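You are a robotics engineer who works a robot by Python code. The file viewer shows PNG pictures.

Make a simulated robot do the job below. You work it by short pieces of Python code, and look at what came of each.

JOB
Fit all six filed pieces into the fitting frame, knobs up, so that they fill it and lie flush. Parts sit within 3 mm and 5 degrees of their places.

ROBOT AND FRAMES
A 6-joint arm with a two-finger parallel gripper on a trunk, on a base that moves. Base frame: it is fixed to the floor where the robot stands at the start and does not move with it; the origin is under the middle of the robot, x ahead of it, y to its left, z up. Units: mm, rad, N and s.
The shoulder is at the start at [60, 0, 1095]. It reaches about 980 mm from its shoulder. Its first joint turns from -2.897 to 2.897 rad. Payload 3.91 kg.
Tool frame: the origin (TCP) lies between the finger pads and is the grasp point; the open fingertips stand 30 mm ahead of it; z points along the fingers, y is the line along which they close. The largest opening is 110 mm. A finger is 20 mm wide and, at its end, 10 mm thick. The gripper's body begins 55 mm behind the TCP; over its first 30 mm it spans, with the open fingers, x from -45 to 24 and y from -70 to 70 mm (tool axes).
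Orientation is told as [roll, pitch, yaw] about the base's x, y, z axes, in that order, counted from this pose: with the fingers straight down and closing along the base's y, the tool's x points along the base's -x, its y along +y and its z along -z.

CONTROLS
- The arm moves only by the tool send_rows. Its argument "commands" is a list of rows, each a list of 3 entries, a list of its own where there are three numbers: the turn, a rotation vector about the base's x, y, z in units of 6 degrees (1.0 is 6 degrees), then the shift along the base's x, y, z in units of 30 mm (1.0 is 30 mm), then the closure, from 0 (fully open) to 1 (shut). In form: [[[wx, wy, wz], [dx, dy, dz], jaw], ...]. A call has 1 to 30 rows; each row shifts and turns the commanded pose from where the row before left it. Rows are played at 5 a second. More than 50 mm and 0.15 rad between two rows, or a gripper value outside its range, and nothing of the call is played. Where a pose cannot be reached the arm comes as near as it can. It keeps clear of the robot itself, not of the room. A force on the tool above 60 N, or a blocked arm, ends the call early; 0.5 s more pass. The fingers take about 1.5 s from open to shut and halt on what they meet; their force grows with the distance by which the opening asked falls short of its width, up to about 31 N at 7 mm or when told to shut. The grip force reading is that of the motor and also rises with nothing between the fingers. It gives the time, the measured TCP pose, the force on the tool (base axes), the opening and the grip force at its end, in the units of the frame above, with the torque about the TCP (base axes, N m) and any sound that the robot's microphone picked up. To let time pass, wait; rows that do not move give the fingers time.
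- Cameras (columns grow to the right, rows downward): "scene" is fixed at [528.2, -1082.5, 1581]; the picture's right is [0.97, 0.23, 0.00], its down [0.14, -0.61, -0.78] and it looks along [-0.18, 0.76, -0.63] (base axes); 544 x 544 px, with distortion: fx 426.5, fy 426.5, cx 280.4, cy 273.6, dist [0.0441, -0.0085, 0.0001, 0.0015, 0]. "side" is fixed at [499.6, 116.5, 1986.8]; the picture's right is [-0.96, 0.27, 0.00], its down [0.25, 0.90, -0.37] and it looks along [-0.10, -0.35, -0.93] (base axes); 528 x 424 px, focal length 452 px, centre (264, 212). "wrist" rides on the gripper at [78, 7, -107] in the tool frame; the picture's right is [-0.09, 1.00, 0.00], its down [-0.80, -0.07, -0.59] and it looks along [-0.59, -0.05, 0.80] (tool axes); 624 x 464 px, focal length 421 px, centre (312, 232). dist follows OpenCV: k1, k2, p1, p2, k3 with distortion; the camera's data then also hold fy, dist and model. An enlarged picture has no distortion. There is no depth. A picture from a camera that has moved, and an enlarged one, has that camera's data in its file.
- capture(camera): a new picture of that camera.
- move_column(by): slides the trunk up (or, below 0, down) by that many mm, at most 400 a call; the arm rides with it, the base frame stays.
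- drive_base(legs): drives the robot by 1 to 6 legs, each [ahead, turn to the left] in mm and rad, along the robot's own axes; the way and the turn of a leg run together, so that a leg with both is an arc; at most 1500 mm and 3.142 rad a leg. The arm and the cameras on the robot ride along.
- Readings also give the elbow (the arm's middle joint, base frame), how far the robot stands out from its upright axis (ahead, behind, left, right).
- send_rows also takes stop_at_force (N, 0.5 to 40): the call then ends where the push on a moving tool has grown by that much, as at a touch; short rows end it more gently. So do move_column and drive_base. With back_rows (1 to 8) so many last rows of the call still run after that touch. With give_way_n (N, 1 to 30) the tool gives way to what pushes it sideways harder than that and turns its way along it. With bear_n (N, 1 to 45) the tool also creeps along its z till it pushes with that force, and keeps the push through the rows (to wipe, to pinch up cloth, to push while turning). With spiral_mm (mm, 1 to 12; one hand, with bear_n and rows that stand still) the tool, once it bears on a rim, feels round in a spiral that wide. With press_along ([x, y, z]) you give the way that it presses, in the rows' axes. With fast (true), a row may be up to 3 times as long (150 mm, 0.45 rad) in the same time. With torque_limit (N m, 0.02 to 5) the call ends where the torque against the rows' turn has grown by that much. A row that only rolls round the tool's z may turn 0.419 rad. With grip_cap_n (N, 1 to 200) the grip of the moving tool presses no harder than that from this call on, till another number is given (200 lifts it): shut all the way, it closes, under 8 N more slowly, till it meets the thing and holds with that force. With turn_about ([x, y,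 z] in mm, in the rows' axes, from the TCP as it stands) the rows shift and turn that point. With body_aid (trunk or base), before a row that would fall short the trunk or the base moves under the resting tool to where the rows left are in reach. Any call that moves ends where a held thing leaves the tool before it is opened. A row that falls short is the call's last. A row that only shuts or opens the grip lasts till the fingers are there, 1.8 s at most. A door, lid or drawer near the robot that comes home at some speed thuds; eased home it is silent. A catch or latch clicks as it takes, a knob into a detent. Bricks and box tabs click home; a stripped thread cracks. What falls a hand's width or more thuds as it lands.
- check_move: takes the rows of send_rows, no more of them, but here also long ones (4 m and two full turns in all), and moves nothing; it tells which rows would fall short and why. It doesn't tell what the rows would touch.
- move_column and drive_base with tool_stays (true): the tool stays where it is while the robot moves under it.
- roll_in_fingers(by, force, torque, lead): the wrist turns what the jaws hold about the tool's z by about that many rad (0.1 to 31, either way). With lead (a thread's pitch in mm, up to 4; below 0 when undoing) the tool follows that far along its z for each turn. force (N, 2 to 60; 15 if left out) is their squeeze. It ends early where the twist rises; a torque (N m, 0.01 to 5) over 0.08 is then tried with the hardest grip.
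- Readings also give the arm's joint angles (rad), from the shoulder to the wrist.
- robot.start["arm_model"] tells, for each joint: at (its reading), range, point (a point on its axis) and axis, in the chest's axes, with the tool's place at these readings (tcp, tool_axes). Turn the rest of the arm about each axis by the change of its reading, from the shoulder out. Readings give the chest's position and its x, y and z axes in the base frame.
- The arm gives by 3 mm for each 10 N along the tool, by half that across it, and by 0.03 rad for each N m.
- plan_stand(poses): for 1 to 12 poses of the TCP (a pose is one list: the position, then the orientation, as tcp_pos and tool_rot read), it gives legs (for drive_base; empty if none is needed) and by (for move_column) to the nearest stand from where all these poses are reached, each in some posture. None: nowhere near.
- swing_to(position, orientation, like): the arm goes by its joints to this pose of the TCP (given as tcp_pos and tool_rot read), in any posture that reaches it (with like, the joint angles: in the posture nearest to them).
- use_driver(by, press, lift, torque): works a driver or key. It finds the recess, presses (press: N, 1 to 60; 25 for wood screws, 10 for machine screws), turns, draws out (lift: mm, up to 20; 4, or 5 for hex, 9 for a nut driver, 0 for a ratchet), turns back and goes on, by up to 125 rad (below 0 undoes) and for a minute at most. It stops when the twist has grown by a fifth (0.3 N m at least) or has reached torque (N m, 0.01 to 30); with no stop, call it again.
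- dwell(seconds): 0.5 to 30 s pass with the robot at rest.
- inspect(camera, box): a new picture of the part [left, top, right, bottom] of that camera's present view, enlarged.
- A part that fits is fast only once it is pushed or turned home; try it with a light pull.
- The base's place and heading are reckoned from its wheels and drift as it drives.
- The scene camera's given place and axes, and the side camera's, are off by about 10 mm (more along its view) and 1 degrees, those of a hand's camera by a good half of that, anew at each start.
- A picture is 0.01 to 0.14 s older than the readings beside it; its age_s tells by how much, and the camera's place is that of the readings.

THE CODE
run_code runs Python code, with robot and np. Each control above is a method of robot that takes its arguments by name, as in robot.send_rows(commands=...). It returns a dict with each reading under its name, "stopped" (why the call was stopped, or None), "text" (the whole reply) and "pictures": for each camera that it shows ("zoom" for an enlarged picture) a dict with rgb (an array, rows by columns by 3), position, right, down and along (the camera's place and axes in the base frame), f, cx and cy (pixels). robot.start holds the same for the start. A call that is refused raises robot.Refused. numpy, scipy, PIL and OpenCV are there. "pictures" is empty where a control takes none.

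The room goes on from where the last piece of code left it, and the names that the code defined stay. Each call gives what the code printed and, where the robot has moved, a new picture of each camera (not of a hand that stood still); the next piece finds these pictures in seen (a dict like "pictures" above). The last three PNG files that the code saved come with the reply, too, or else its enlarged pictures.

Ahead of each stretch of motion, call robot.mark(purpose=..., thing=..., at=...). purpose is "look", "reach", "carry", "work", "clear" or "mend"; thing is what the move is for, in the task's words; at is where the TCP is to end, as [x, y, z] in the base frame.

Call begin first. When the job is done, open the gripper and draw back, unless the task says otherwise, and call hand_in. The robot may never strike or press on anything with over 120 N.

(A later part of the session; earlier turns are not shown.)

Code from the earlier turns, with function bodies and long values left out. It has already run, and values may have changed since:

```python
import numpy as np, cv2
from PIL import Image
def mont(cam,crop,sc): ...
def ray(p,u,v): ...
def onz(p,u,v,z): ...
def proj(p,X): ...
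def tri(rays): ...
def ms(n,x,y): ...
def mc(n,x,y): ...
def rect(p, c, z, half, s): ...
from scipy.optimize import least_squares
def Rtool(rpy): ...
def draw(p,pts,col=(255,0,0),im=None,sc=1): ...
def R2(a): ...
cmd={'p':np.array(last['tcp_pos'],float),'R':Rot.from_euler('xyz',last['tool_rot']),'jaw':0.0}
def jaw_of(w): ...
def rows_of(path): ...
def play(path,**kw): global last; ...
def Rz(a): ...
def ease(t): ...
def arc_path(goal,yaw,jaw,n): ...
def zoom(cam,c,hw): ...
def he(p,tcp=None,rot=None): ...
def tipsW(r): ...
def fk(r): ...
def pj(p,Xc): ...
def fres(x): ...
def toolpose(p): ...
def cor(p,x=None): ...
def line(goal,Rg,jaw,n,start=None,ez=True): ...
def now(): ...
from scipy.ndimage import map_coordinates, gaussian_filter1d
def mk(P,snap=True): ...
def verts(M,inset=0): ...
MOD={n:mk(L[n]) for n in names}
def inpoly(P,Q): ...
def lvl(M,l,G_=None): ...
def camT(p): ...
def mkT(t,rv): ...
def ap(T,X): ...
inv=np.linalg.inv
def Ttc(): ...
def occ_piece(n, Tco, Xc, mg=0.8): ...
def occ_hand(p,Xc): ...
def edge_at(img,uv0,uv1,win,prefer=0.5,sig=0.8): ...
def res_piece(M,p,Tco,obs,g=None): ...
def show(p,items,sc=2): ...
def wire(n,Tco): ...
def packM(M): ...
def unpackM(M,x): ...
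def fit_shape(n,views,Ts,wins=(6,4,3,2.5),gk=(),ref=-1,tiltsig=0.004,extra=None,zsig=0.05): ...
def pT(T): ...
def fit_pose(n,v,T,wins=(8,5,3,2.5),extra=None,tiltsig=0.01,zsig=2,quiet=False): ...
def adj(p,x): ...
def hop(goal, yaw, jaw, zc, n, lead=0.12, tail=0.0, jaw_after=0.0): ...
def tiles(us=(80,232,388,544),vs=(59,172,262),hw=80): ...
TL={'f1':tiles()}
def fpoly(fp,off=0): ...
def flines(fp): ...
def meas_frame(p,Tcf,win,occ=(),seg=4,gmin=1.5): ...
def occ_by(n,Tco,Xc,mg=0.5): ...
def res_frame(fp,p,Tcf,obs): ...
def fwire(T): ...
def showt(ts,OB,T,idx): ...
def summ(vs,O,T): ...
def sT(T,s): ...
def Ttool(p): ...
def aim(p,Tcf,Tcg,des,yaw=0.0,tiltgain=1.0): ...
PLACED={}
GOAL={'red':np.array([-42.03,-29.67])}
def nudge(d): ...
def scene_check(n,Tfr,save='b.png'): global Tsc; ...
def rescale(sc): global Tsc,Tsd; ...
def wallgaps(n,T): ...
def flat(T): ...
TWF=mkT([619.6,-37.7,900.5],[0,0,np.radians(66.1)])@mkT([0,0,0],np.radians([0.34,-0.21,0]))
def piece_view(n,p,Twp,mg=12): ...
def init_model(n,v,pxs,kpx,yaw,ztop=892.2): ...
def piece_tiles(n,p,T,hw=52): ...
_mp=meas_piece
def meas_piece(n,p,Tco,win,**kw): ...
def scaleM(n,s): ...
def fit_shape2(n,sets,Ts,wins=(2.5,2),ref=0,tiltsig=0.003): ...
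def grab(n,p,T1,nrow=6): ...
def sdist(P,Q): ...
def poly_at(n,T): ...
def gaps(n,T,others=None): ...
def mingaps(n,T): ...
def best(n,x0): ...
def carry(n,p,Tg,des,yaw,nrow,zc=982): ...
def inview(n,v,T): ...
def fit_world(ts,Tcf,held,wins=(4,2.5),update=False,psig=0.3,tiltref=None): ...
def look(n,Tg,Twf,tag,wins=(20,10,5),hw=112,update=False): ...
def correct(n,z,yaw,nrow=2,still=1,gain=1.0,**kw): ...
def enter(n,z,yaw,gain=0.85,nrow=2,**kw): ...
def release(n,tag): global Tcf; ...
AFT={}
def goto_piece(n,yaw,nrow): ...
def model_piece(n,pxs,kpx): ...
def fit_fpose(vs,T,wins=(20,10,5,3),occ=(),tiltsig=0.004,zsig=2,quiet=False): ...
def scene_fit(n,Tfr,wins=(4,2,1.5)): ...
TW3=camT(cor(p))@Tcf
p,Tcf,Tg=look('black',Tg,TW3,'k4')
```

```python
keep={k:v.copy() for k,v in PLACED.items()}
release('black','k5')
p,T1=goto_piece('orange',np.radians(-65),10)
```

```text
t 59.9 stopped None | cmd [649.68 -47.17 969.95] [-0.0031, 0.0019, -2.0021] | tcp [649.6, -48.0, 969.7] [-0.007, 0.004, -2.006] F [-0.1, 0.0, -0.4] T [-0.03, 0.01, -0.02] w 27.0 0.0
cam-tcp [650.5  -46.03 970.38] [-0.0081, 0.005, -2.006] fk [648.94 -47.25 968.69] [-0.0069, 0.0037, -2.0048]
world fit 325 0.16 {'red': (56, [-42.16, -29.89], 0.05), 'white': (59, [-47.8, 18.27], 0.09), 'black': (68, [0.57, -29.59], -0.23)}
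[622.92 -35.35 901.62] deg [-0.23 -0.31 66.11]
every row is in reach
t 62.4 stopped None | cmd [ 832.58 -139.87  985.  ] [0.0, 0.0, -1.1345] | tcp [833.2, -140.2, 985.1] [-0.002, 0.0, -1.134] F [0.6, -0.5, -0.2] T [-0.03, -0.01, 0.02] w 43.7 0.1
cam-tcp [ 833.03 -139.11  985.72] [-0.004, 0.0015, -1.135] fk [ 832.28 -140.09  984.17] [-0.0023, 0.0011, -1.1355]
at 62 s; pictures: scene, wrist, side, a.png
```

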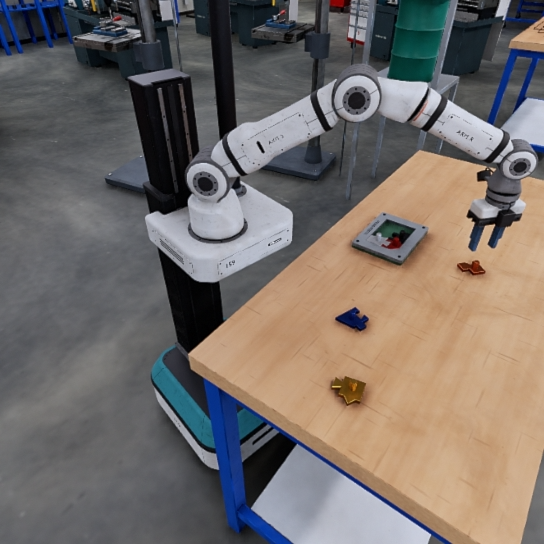

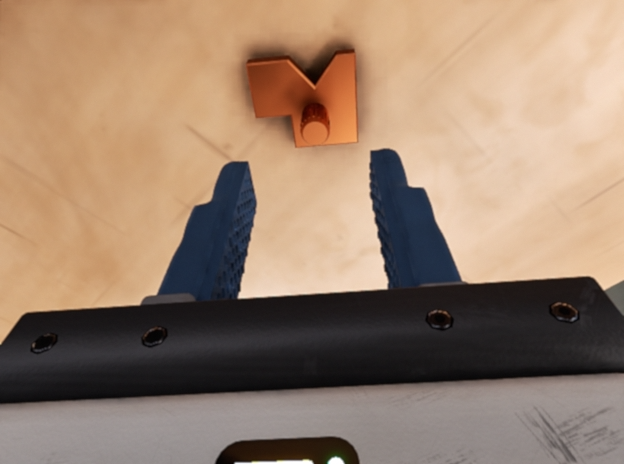

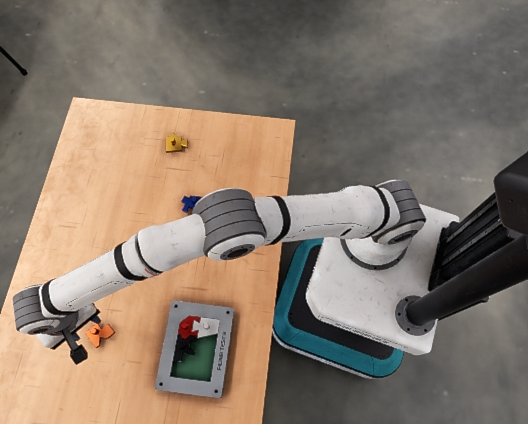

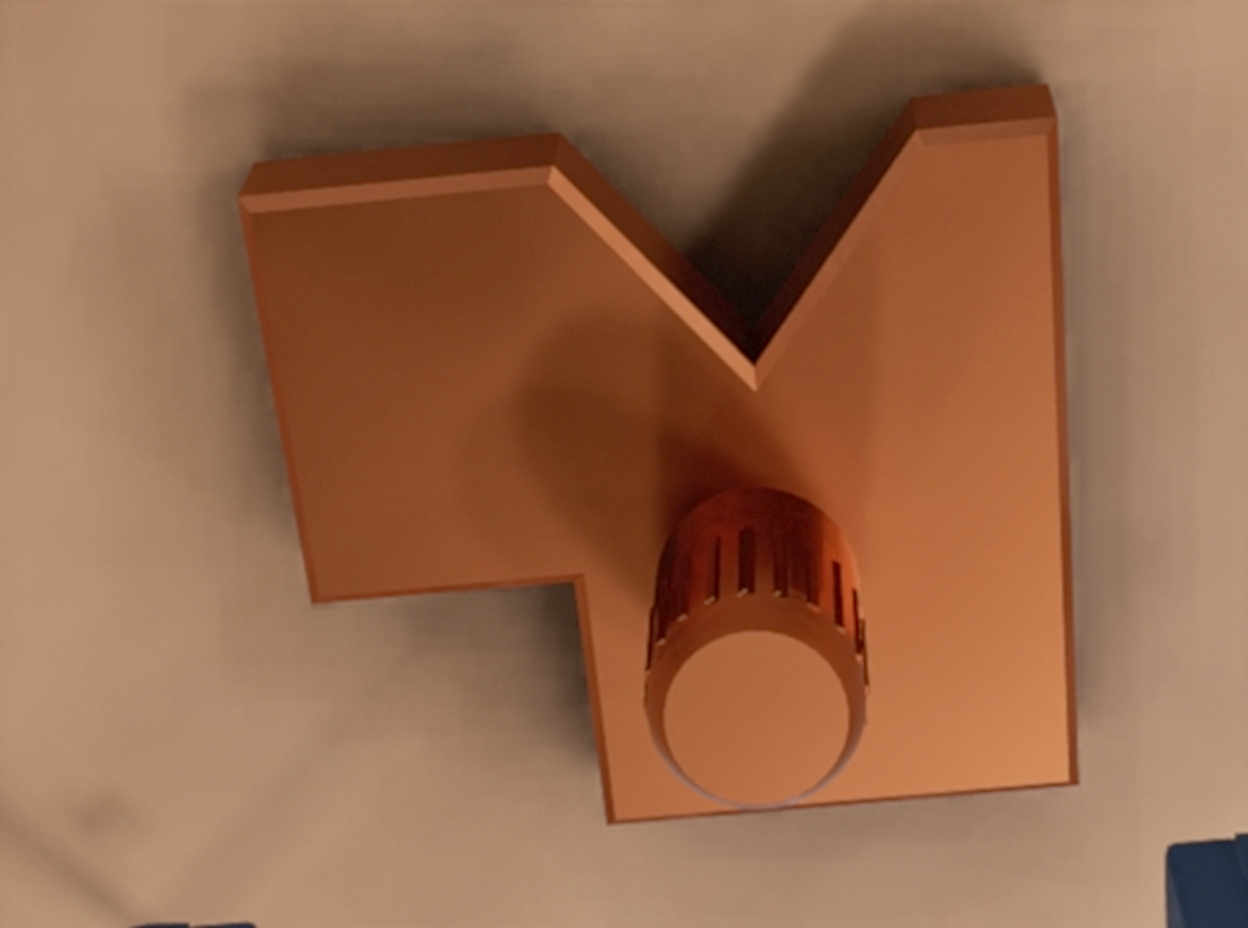

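```python
T1,P=model_piece('orange',[(237,197),(553,165),(753,361),(915,129),(1057,116),(1079,785),(606,826),(573,583),(310,605)],(756,719))
def showworld(tag,T,idx=(1,2,5,6),name='b.png',gam=0.7):
    a=[]
    for i in idx:
        v=dict(TL[tag][i]);v['rgb']=(255*(v['rgb']/255.)**gam).astype(np.uint8)
        a.append(show(v,[([ap(T@Q,lvl(MOD[m],0)) for m,Q in PLACED.items()]+[wire(m,T@Q)[2] for m,Q in PLACED.items()],[])],1))
    Image.fromarray(np.vstack([np.hstack(a[:2]),np.hstack(a[2:])])).save(name)
showworld('k5',AFT['k5'])
```

```text
orange [(195, 0.14)] {'h': 9.2, 'cw': 0.808, 'ch': 0.85, 'kr': 7.5, 'kt': 5.732, 'kh': 21.566}
orange 446 0.11051295149626839
[[-30.53 -12.35 -12.35  21.43  21.43  12.57   1.12 -10.32 -30.53]
 [  1.38   1.38 -16.8  -16.8   28.33  28.33  14.6   28.32  28.32]] [ -90.   -180.    -90.      0.     90.    140.19   39.82   90.    180.  ] [ 834.22 -137.97  893.08] deg [ 0.24 -0.15 24.98]
at 62 s; pictures: a.png, b.png
```

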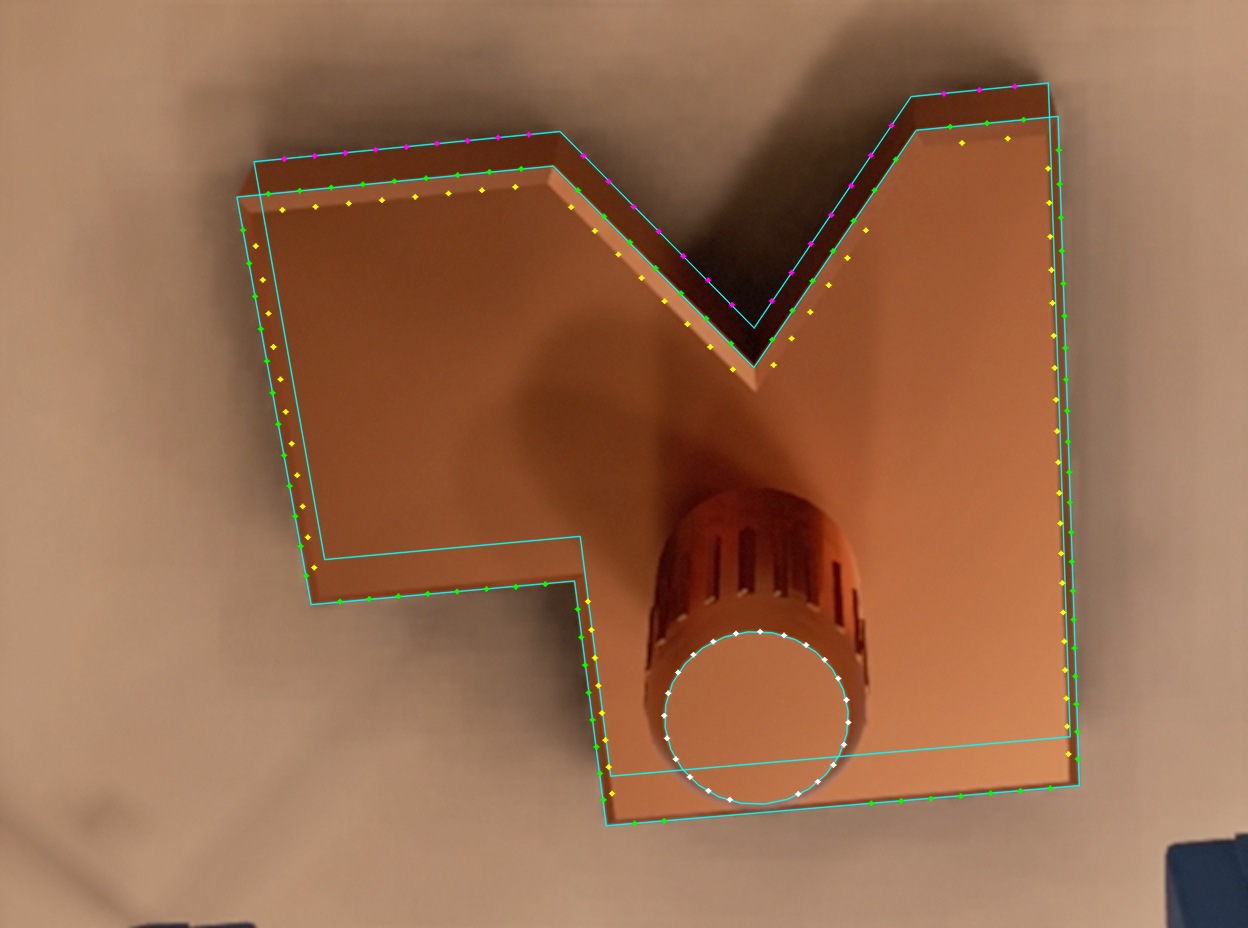

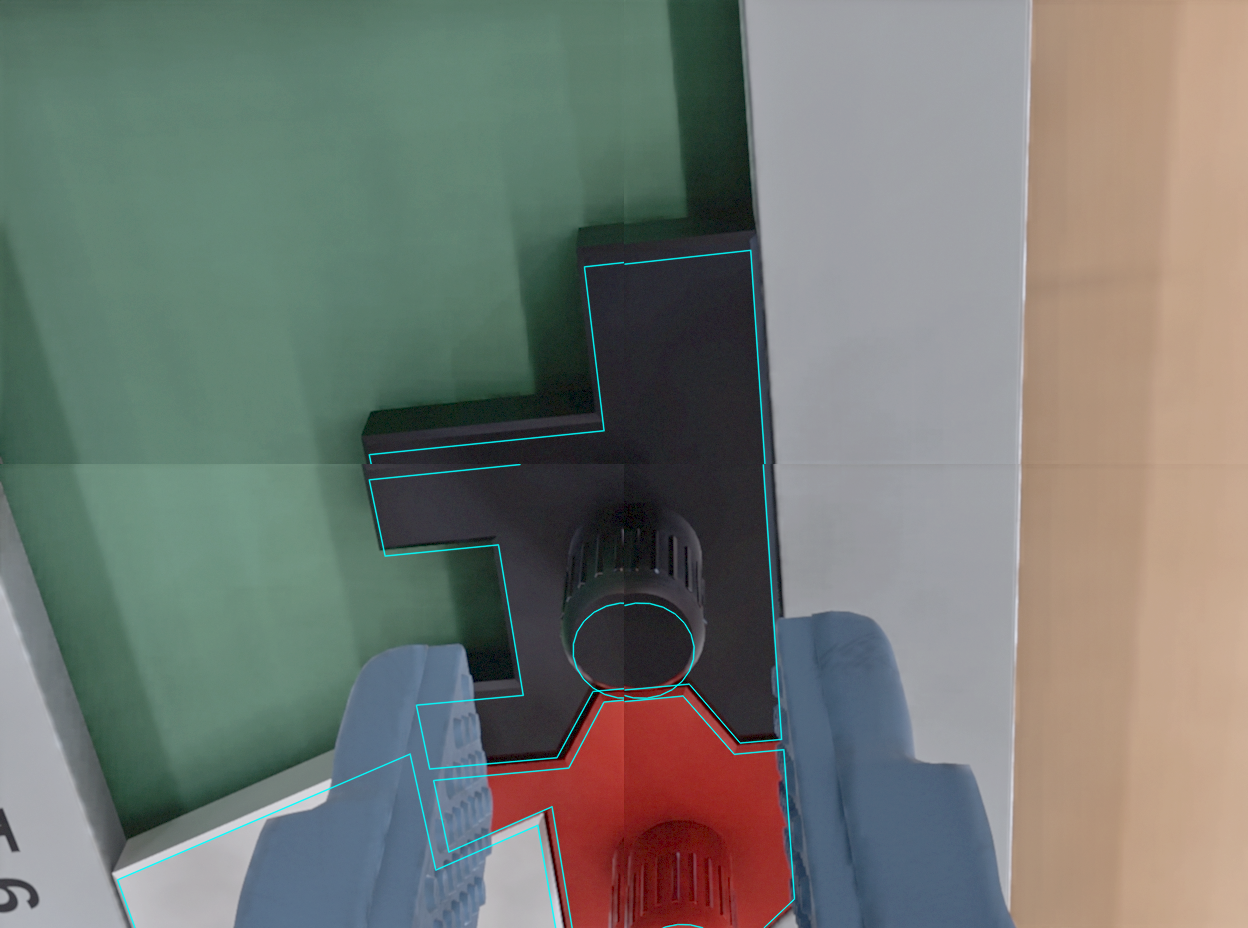

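```python
_edge=edge_at
def coarse(ts,Tcf,held,rng=3.0,step=0.1):
    global edge_at
    rec=[];segs=[]
    def spy(img,a,b,win,**k): rec.append(np.r_[a,b]);return None
    edge_at=spy
    try:
        occ=held+[(m,Tcf@T) for m,T in PLACED.items()]
        for v in ts:
            rec.clear();meas_frame(v,Tcf,2,occ)
            for m,Q in PLACED.items():
                if inview(m,v,Tcf@Q):
                    def ex(Xc):
                        h=np.zeros(len(Xc),bool)
                        for k,T in occ:
                            if k!=m: h|=occ_by(k,T,Xc)
                        return h
                    _mp(m,v,Tcf@Q,2,extra=ex)
            segs.append(np.array(rec).reshape(-1,4))
    finally: edge_at=_edge
    g=np.arange(-rng,rng+1e-6,step);DU,DV=np.meshgrid(g,g,indexing='ij');score=np.zeros(DU.shape);Ti=inv(Tcf);C=Ti[:3,3]
    for v,sg in zip(ts,segs):
        img=np.sqrt(v['rgb'].astype(np.float32)+4)*16
        for a in sg:
            m=(a[:2]+a[2:])/2;t=a[2:]-a[:2];ln=np.linalg.norm(t);t/=ln;nn=np.array([-t[1],t[0]])
            if not(5<m[0]<619 and 5<m[1]<459): continue
            d=Ti[:3,:3]@np.array([(m[0]-v['cx'])/v['f'],(m[1]-v['cy'])/v['f'],1]);X=C-d*C[2]/d[2]
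            J=(pj(v,ap(Tcf,X+np.eye(3)[:2]))-m)@nn
            s=np.arange(-50,50.1,0.5);pts=a[:2]+np.linspace(0,1,8)[:,None,None]*(a[2:]-a[:2])+s[None,:,None]*nn-0.5
            pr=cv2.remap(img,pts[...,0].astype(np.float32),pts[...,1].astype(np.float32),cv2.INTER_LINEAR,borderMode=cv2.BORDER_REPLICATE).mean(0)
            gr=np.linalg.norm(gaussian_filter1d(pr,2.5,axis=0,order=1),axis=1)*2
            score+=np.interp(DU*J[0]+DV*J[1],s,np.tanh(gr/6))
    i=np.unravel_index(score.argmax(),score.shape);print('coarse',round(DU[i],2),round(DV[i],2))
    return Tcf@mkT([DU[i],DV[i],0],[0,0,0])
_fw=fit_world
def fit_world(ts,Tcf,held,wins=(4,2.5),**kw):
    return _fw(ts,coarse(ts,Tcf,held),held,wins=(3.5,3,2.5),**kw)
PLACED.update(keep);PLACED['black']=mkT([1.05,-29.7,0.1],[0,0,0])
AFT['k5'],_,_,_=fit_world(TL['k5'],AFT['k5'],[],update=True)
showworld('k5',AFT['k5'])
```

```text
coarse 0.5 0.1
world fit 381 0.17 {'red': (63, [-42.22, -29.87], 0.05), 'white': (59, [-47.83, 18.3], 0.06), 'black': (118, [1.62, -29.56], -0.31)}
at 62 s; pictures: b.png
```

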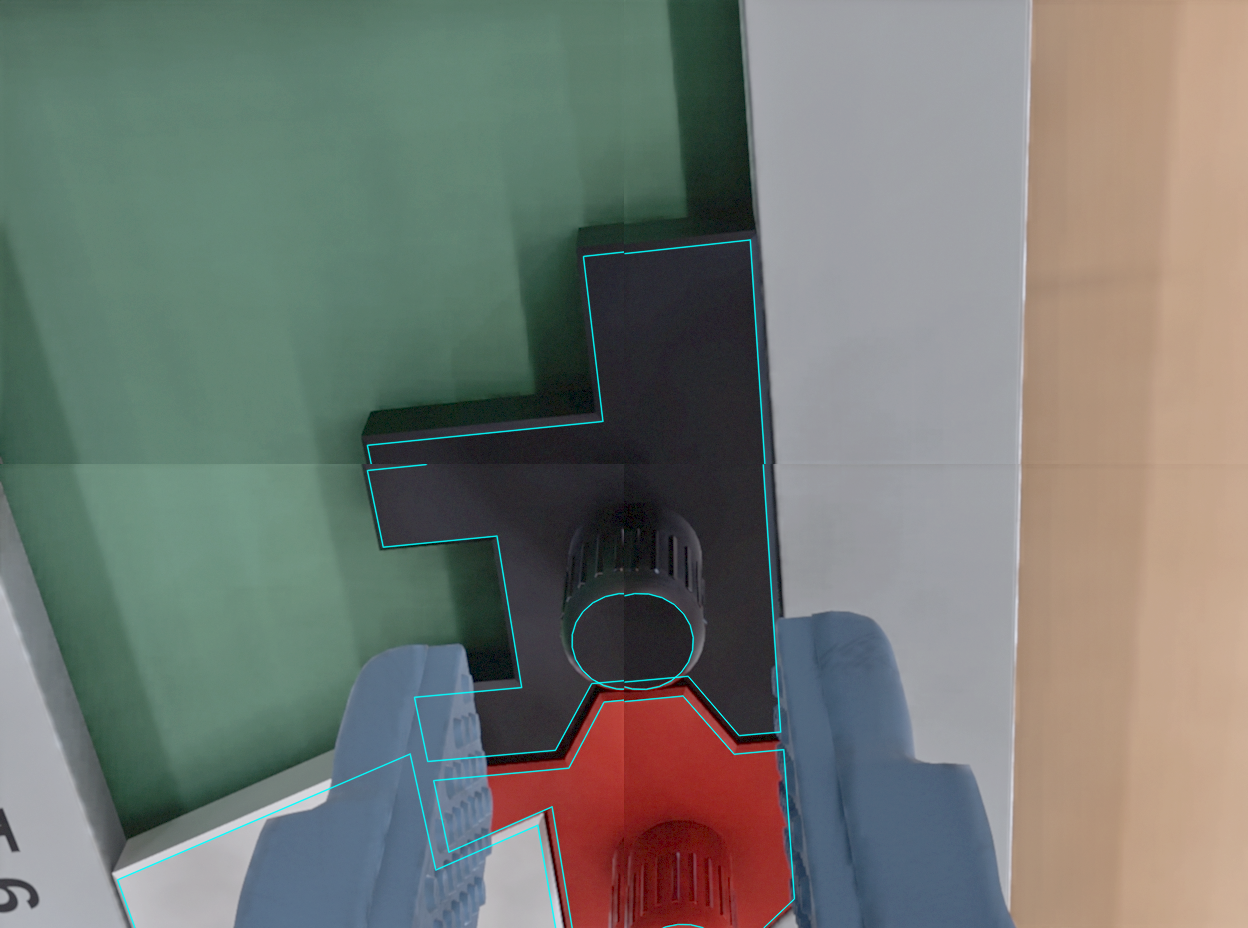

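```python
sc=45.08/45.125;scaleM('orange',sc);T1=sT(T1,sc)
p,Tg=grab('orange',p,T1)
```

```text
piece in world [ 834.19 -137.9   893.28] deg [ 0.24 -0.15 24.98] in tool [ 0.47  1.93 92.43] deg [-179.84    0.38   89.99]
t 64.5 stopped None | cmd [ 833.74 -138.66  925.56] [0.0, 0.0, -1.1345] | tcp [834.4, -138.2, 926.2] [-0.002, 0.0, -1.134] F [0.4, 0.3, 0.2] T [0.01, 0.0, -0.01] w 13.2 31.1
cam-tcp [ 834.59 -137.87  925.09] [-0.0008, 0.0004, -1.1349] fk [ 834.37 -139.42  924.8 ] [-0.0023, 0.0013, -1.1365]
orange n 152 med 0.22
in tool [-0.28  0.15 33.45] deg [-179.93    0.45   89.78] world [ 834.82 -138.07  891.64] deg [ 0.09 -0.4  25.19]
at 65 s; pictures: scene, wrist, side, a.png
```

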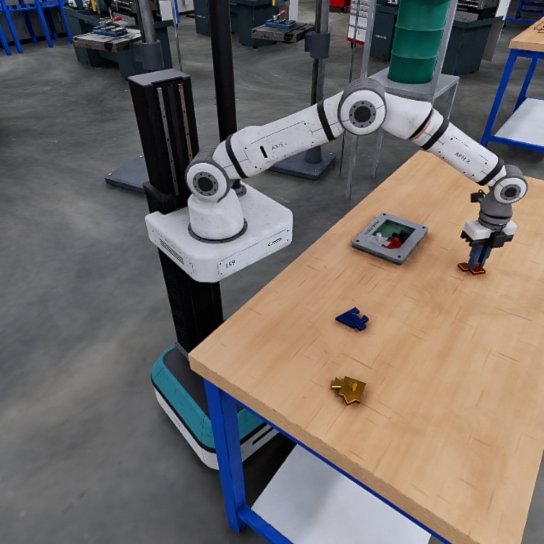

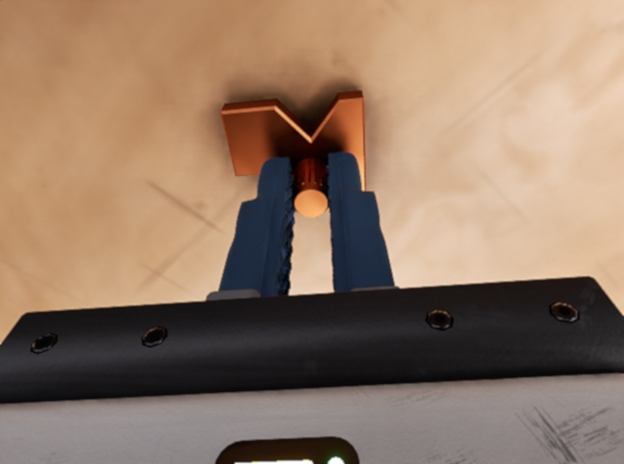

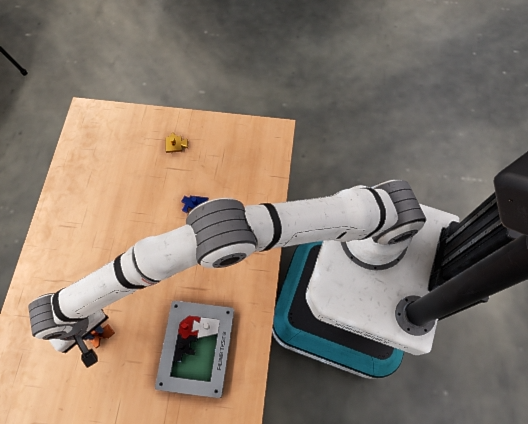

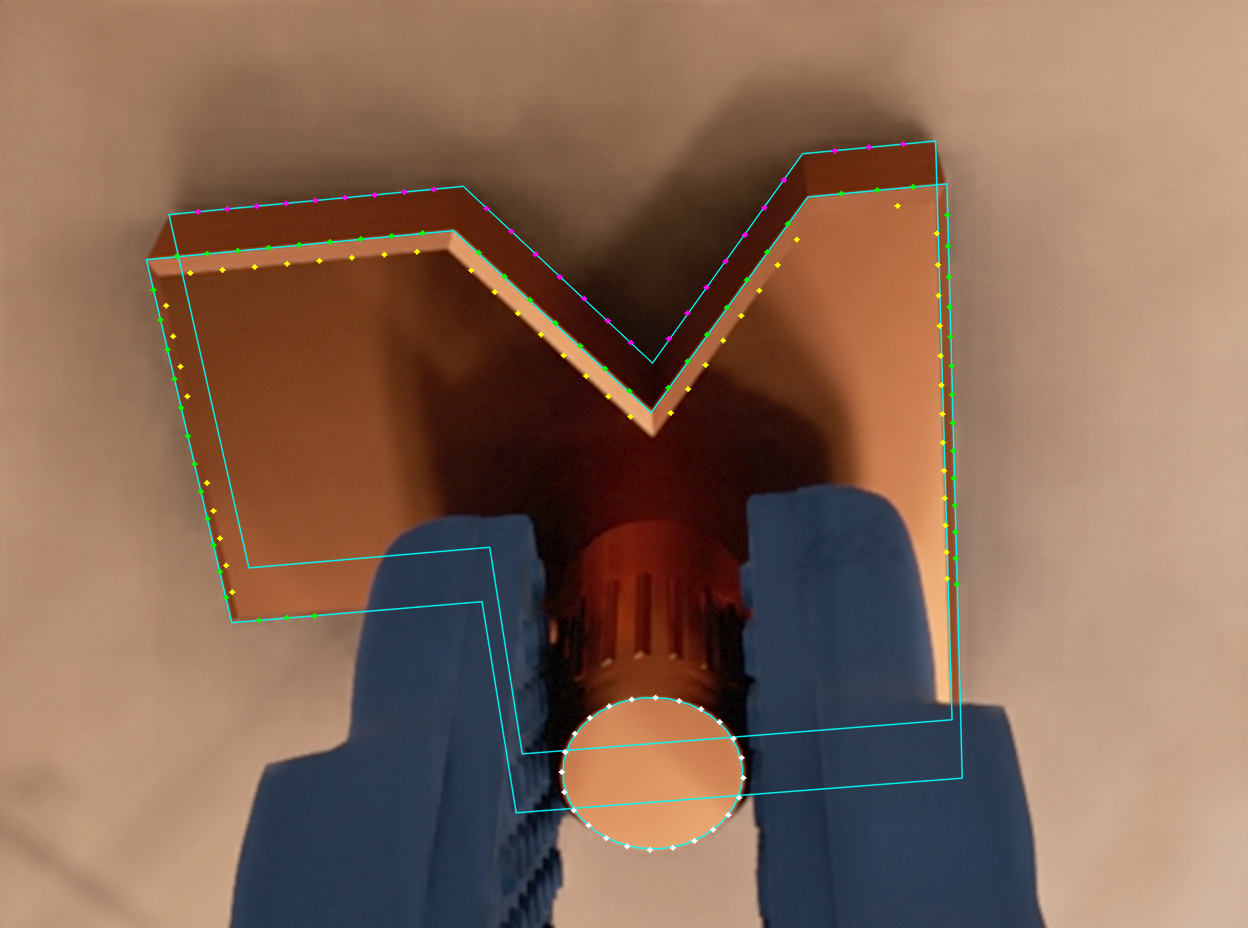

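```python
GOAL['orange']=np.array([46.45,-28.3])
r=carry('orange',p,Tg,[45.5,-29.5,15],0,15)
p,Tcf,Tg=look('orange',Tg,TWF,'o1',wins=(30,20,10,5))
scene_fit('orange',inv(Tcf)@Tg);showworld('o1',Tcf,idx=(0,1,4,5))
```

```text
every row is in reach [-65.  -24.1]
t 67.8 stopped None | cmd [663.77  -8.96 949.41] [0.0019, 0.0031, -0.4206] | tcp [663.2, -10.2, 948.8] [-0.001, 0.006, -0.422] F [-0.4, 0.3, -1.7] T [0.03, 0.0, -0.01] w 13.2 30.9
cam-tcp [664.5  -10.18 949.51] [-0.0019, 0.004, -0.4223] fk [663.95 -10.31 948.98] [-0.0005, 0.0044, -0.4197]
coarse 0.0 0.1
world fit 400 0.14 {'red': (97, [-42.35, -29.79], -0.02), 'white': (106, [-47.92, 18.35], 0.08), 'black': (80, [1.51, -29.56], -0.43)}
in tool [-0.18  0.15 33.15] deg [179.91   0.41  89.8 ]
frame in world [620.36 -36.86 900.05] deg [ 0.3  -0.19 66.03]
IN FRAME [ 42.45 -29.45  16.33] deg [-0.17 -0.11 -0.02] bottom [ 42.47 -29.47   7.13] {'frame': -0.67, 'red': 28.34, 'white': 32.84, 'black': -4.28}
mean F None q [-0.922, 0.62, 0.0, 1.768, 0.003, 0.757, 0.689]
scene fit 41 0.13 [ 41.7  -29.59  16.33] diff [-0.75 -0.14]
at 68 s; pictures: scene, wrist, side, a.png, b.png
```

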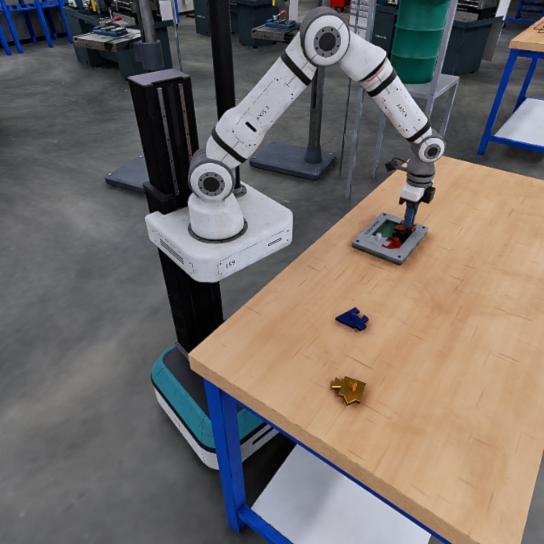

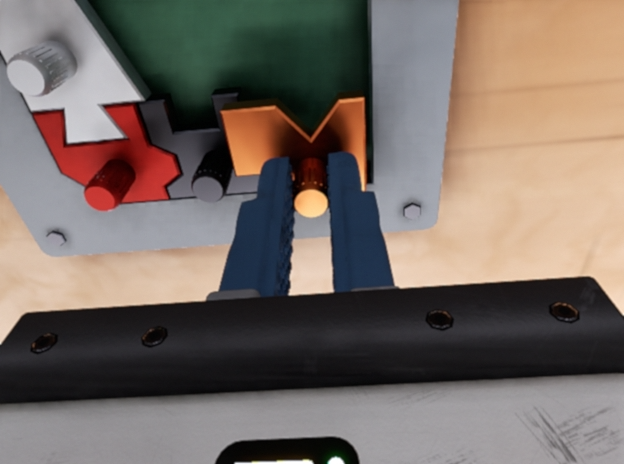

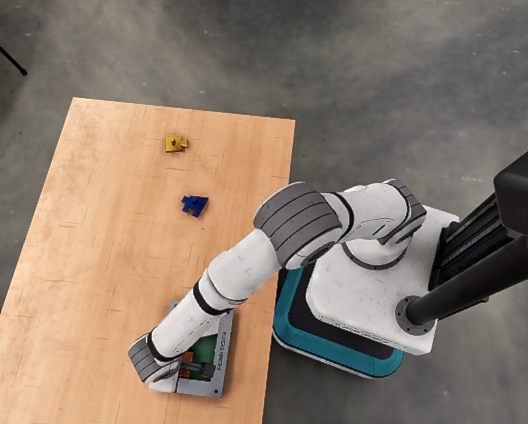

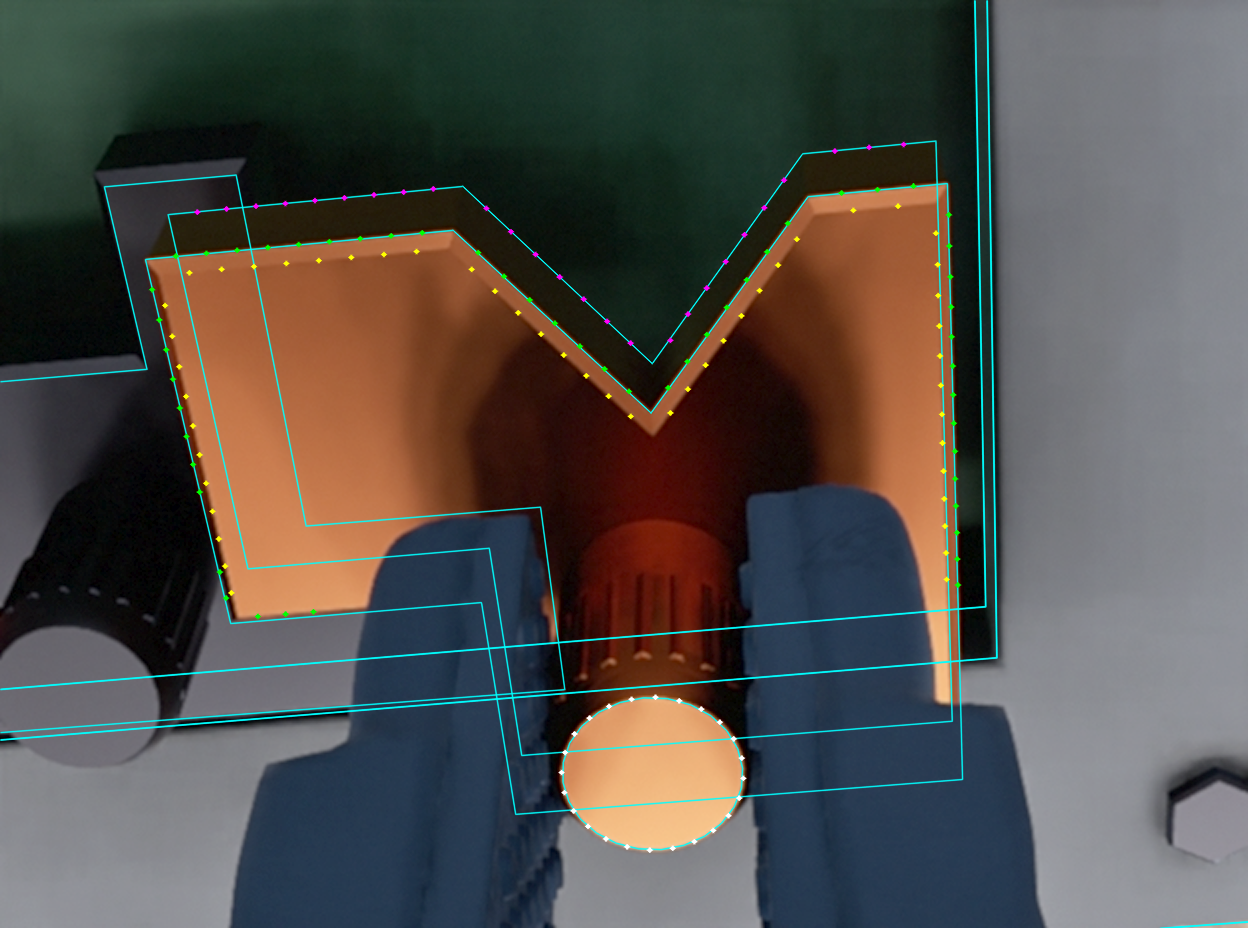

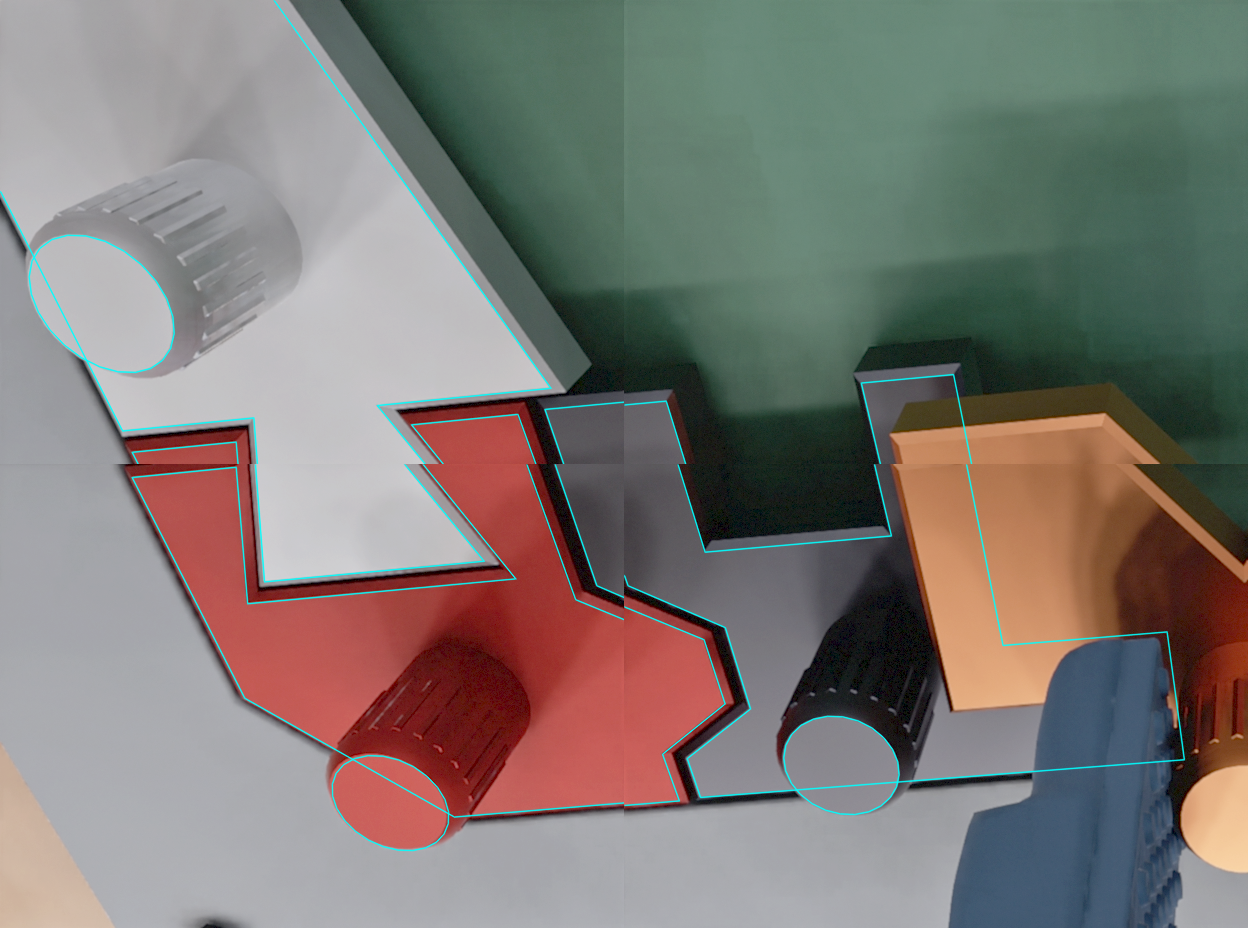

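```python
def meas_piece(n,p,Tco,win,keep=False,**kw):
    o=_mp(n,p,Tco,win,**kw)
    if len(o) and DROP[0]:
        M=MOD[n];N=len(M['th']);U=[pj(p,ap(Tco,lvl(M,l))) for l in (0,1)];k=np.ones(len(o),bool)
        for i in range(N):
            t=U[1][(i+1)%N]-U[1][i];t/=np.linalg.norm(t)
            if 0.8<abs(np.array([-t[1],t[0]])@(U[0][i]-U[1][i]))<4: k&=~((o[:,0]==i)&(o[:,1]==1))
        o=o[k]
    return o
DROP=[True];ZT={'orange':33.5}
def fit_pose(n,v,T,wins=(8,5,3,2.5),extra=None,tiltsig=0.01,zsig=2,quiet=False):
    T0=T.copy();vs=v if isinstance(v,list) else [v];Tt=Ttc()
    for win in wins:
        OB=[meas_piece(n,q,T,win,extra=extra) for q in vs]
        def f(x):
            TT=T@mkT(x[:3],x[3:]/30)
            return np.concatenate([res_piece(MOD[n],q,TT,o)/0.4 for q,o in zip(vs,OB)]+[(TT[:3,2]-T0[:3,2])/(tiltsig/(1 if win<4 else 8)),[(inv(TT)[2,3]-inv(T0)[2,3])/zsig]]+([np.full(30,((Tt@TT)[2,3]-ZT[n])/0.2)] if n in ZT else []))
        s=least_squares(f,np.zeros(6),loss='soft_l1' if win>3 else 'cauchy',f_scale=1.5);T=T@mkT(s.x[:3],s.x[3:]/30)
    rr=np.concatenate([res_piece(MOD[n],q,T,o) for q,o in zip(vs,OB)])
    if not quiet: print(n,'n',len(rr),'med',np.median(np.abs(rr)).round(2))
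    return T,OB
Tcf,_,_,_=fit_world(TL['o1'],Tcf,[('orange',Tg)],update=True);TW4=camT(cor(p))@Tcf
gp=nudge([-3.7,-2.6,-3.0])
robot.mark(purpose='work',thing='black filed piece',at=[float(x) for x in gp])
r=play([(nudge([-1.8,-2.2,-2.0]),cmd['R'],1.0),(nudge([-3.0,-2.6,-3.0]),cmd['R'],1.0),(gp,cmd['R'],1.0),(gp,cmd['R'],1.0)],stop_at_force=6)
p,Tcf,Tg=look('orange',Tg,TW4,'o2',update=True)
scene_fit('orange',inv(Tcf)@Tg);showworld('o2',Tcf,idx=(0,1,4,5))
```

```text
coarse 0.0 0.0
world fit 399 0.14 {'red': (97, [-42.35, -29.79], -0.02), 'white': (106, [-47.92, 18.35], 0.08), 'black': (79, [1.51, -29.56], -0.44)}
t 68.8 stopped None | cmd [664.64 -13.37 946.39] [0.0019, 0.0031, -0.4206] | tcp [663.8, -13.4, 947.2] [-0.001, 0.004, -0.422] F [-0.4, 0.5, -2.8] T [-0.02, -0.05, 0.06] w 13.2 31.5
cam-tcp [664.14 -14.13 945.66] [-0.0027, 0.0048, -0.4209] fk [664.1  -14.11 946.27] [-0.0005, 0.0043, -0.4197]
coarse -2.0 0.1
world fit 391 0.16 {'red': (93, [-42.36, -29.85], -0.02), 'white': (104, [-47.93, 18.28], 0.09), 'black': (78, [1.51, -29.62], -0.43)}
in tool [-0.22  0.14 33.27] deg [179.99   0.38  89.81]
frame in world [619.63 -36.99 899.6 ] deg [ 0.35 -0.13 66.12]
IN FRAME [ 39.   -31.43  12.9 ] deg [-0.08 -0.09 -0.04] bottom [ 39.02 -31.44   3.7 ] {'frame': -2.65, 'red': 24.89, 'white': 29.58, 'black': -8.07}
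mean F None q [-0.915, 0.623, 0.0, 1.772, 0.003, 0.75, 0.682]
scene fit 40 0.17 [ 38.8  -31.53  12.9 ] diff [-0.2 -0.1]
at 69 s; pictures: scene, wrist, side, a.png, b.png
```

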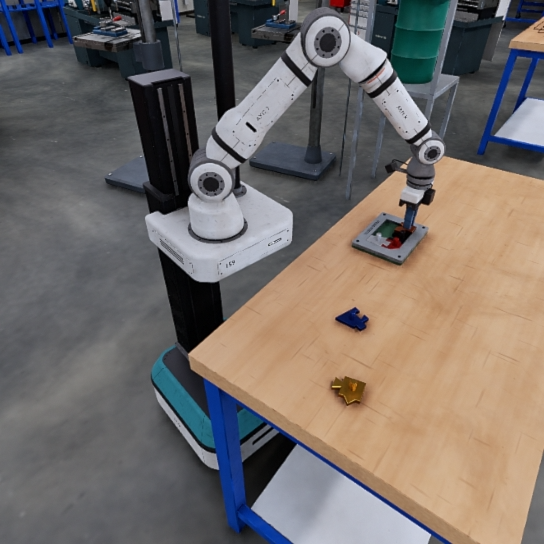

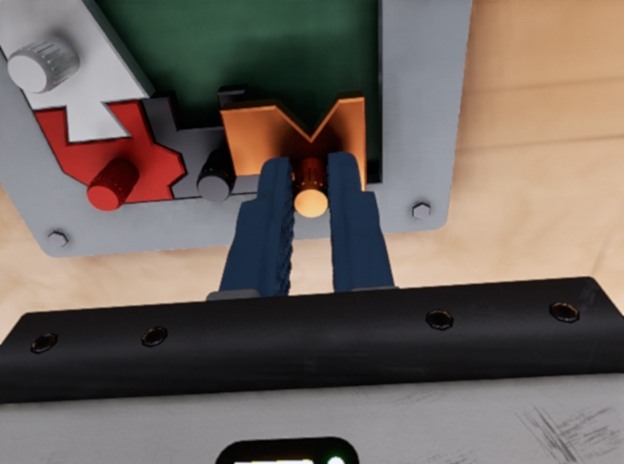

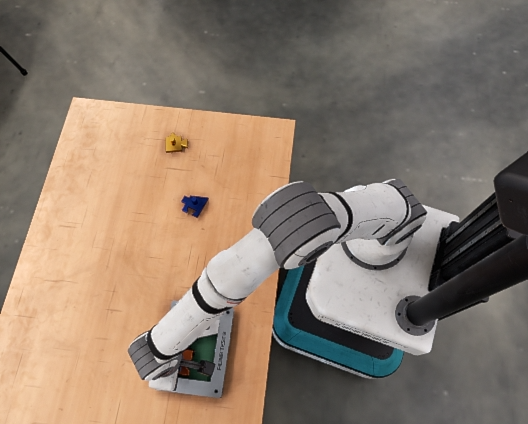

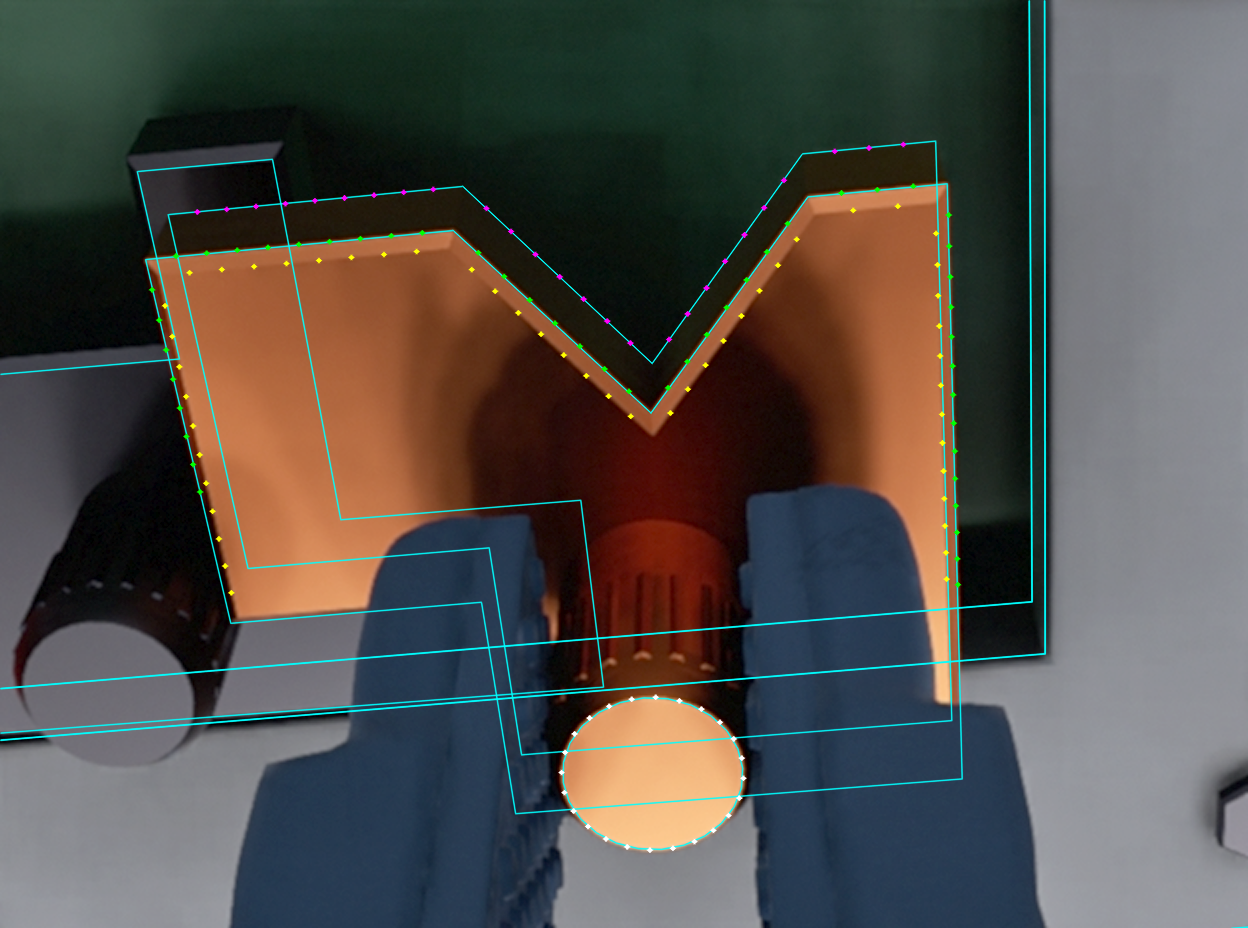

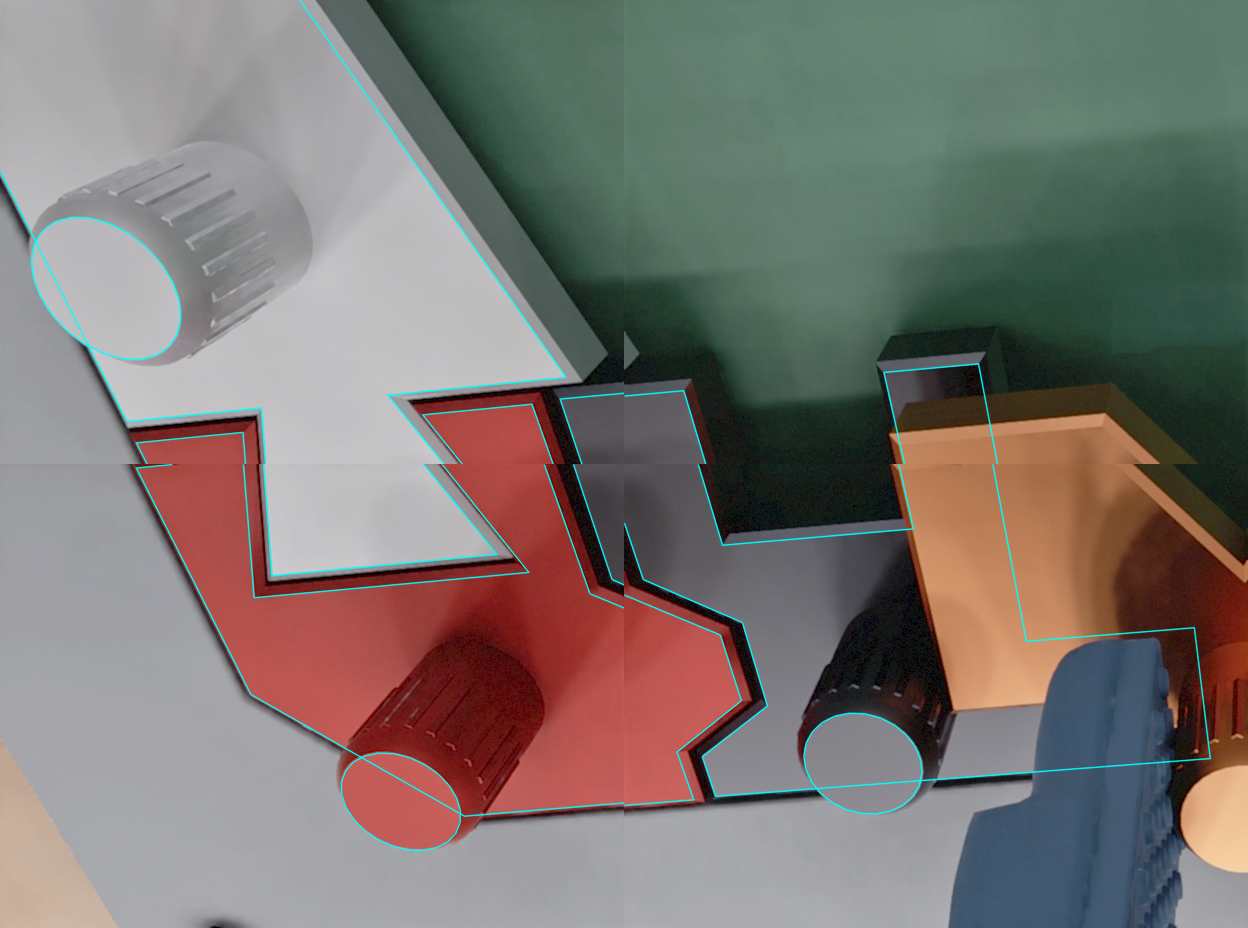

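```python
gp=nudge([-0.85,0,0])
r=play([(gp,cmd['R'],1.0)]*3,stop_at_force=6)
p,Tcf,Tg=look('orange',Tg,TW4,'o3',update=True)
showworld('o3',Tcf,idx=(0,1,4,5))
```

```text
t 69.6 stopped None | cmd [664.29 -14.15 946.38] [0.0019, 0.0031, -0.4206] | tcp [665.4, -13.7, 945.9] [-0.001, 0.004, -0.424] F [0.6, 1.1, -1.4] T [-0.01, -0.02, 0.0] w 13.2 31.3
cam-tcp [666.29 -15.02 947.29] [-0.0021, 0.0044, -0.4213] fk [664.37 -15.07 946.27] [-0.0006, 0.0043, -0.4207]
coarse -0.1 0.0
world fit 367 0.15 {'red': (86, [-42.33, -29.85], 0.0), 'white': (106, [-47.91, 18.28], 0.09), 'black': (65, [1.31, -29.72], -0.42)}
in tool [-0.22  0.14 33.27] deg [-179.99    0.37   89.82]
frame in world [621.26 -36.95 901.09] deg [ 0.28 -0.19 66.12]
IN FRAME [ 38.39 -32.31  12.96] deg [-0.02 -0.07 -0.07] bottom [ 38.4  -32.31   3.76] {'frame': -3.53, 'red': 24.25, 'white': 29.08, 'black': -8.7}
mean F [-0.13, 0.5, -1.6] q [-0.913, 0.623, 0.0, 1.772, 0.003, 0.75, 0.681]
at 70 s; pictures: scene, wrist, side, a.png, b.png
```

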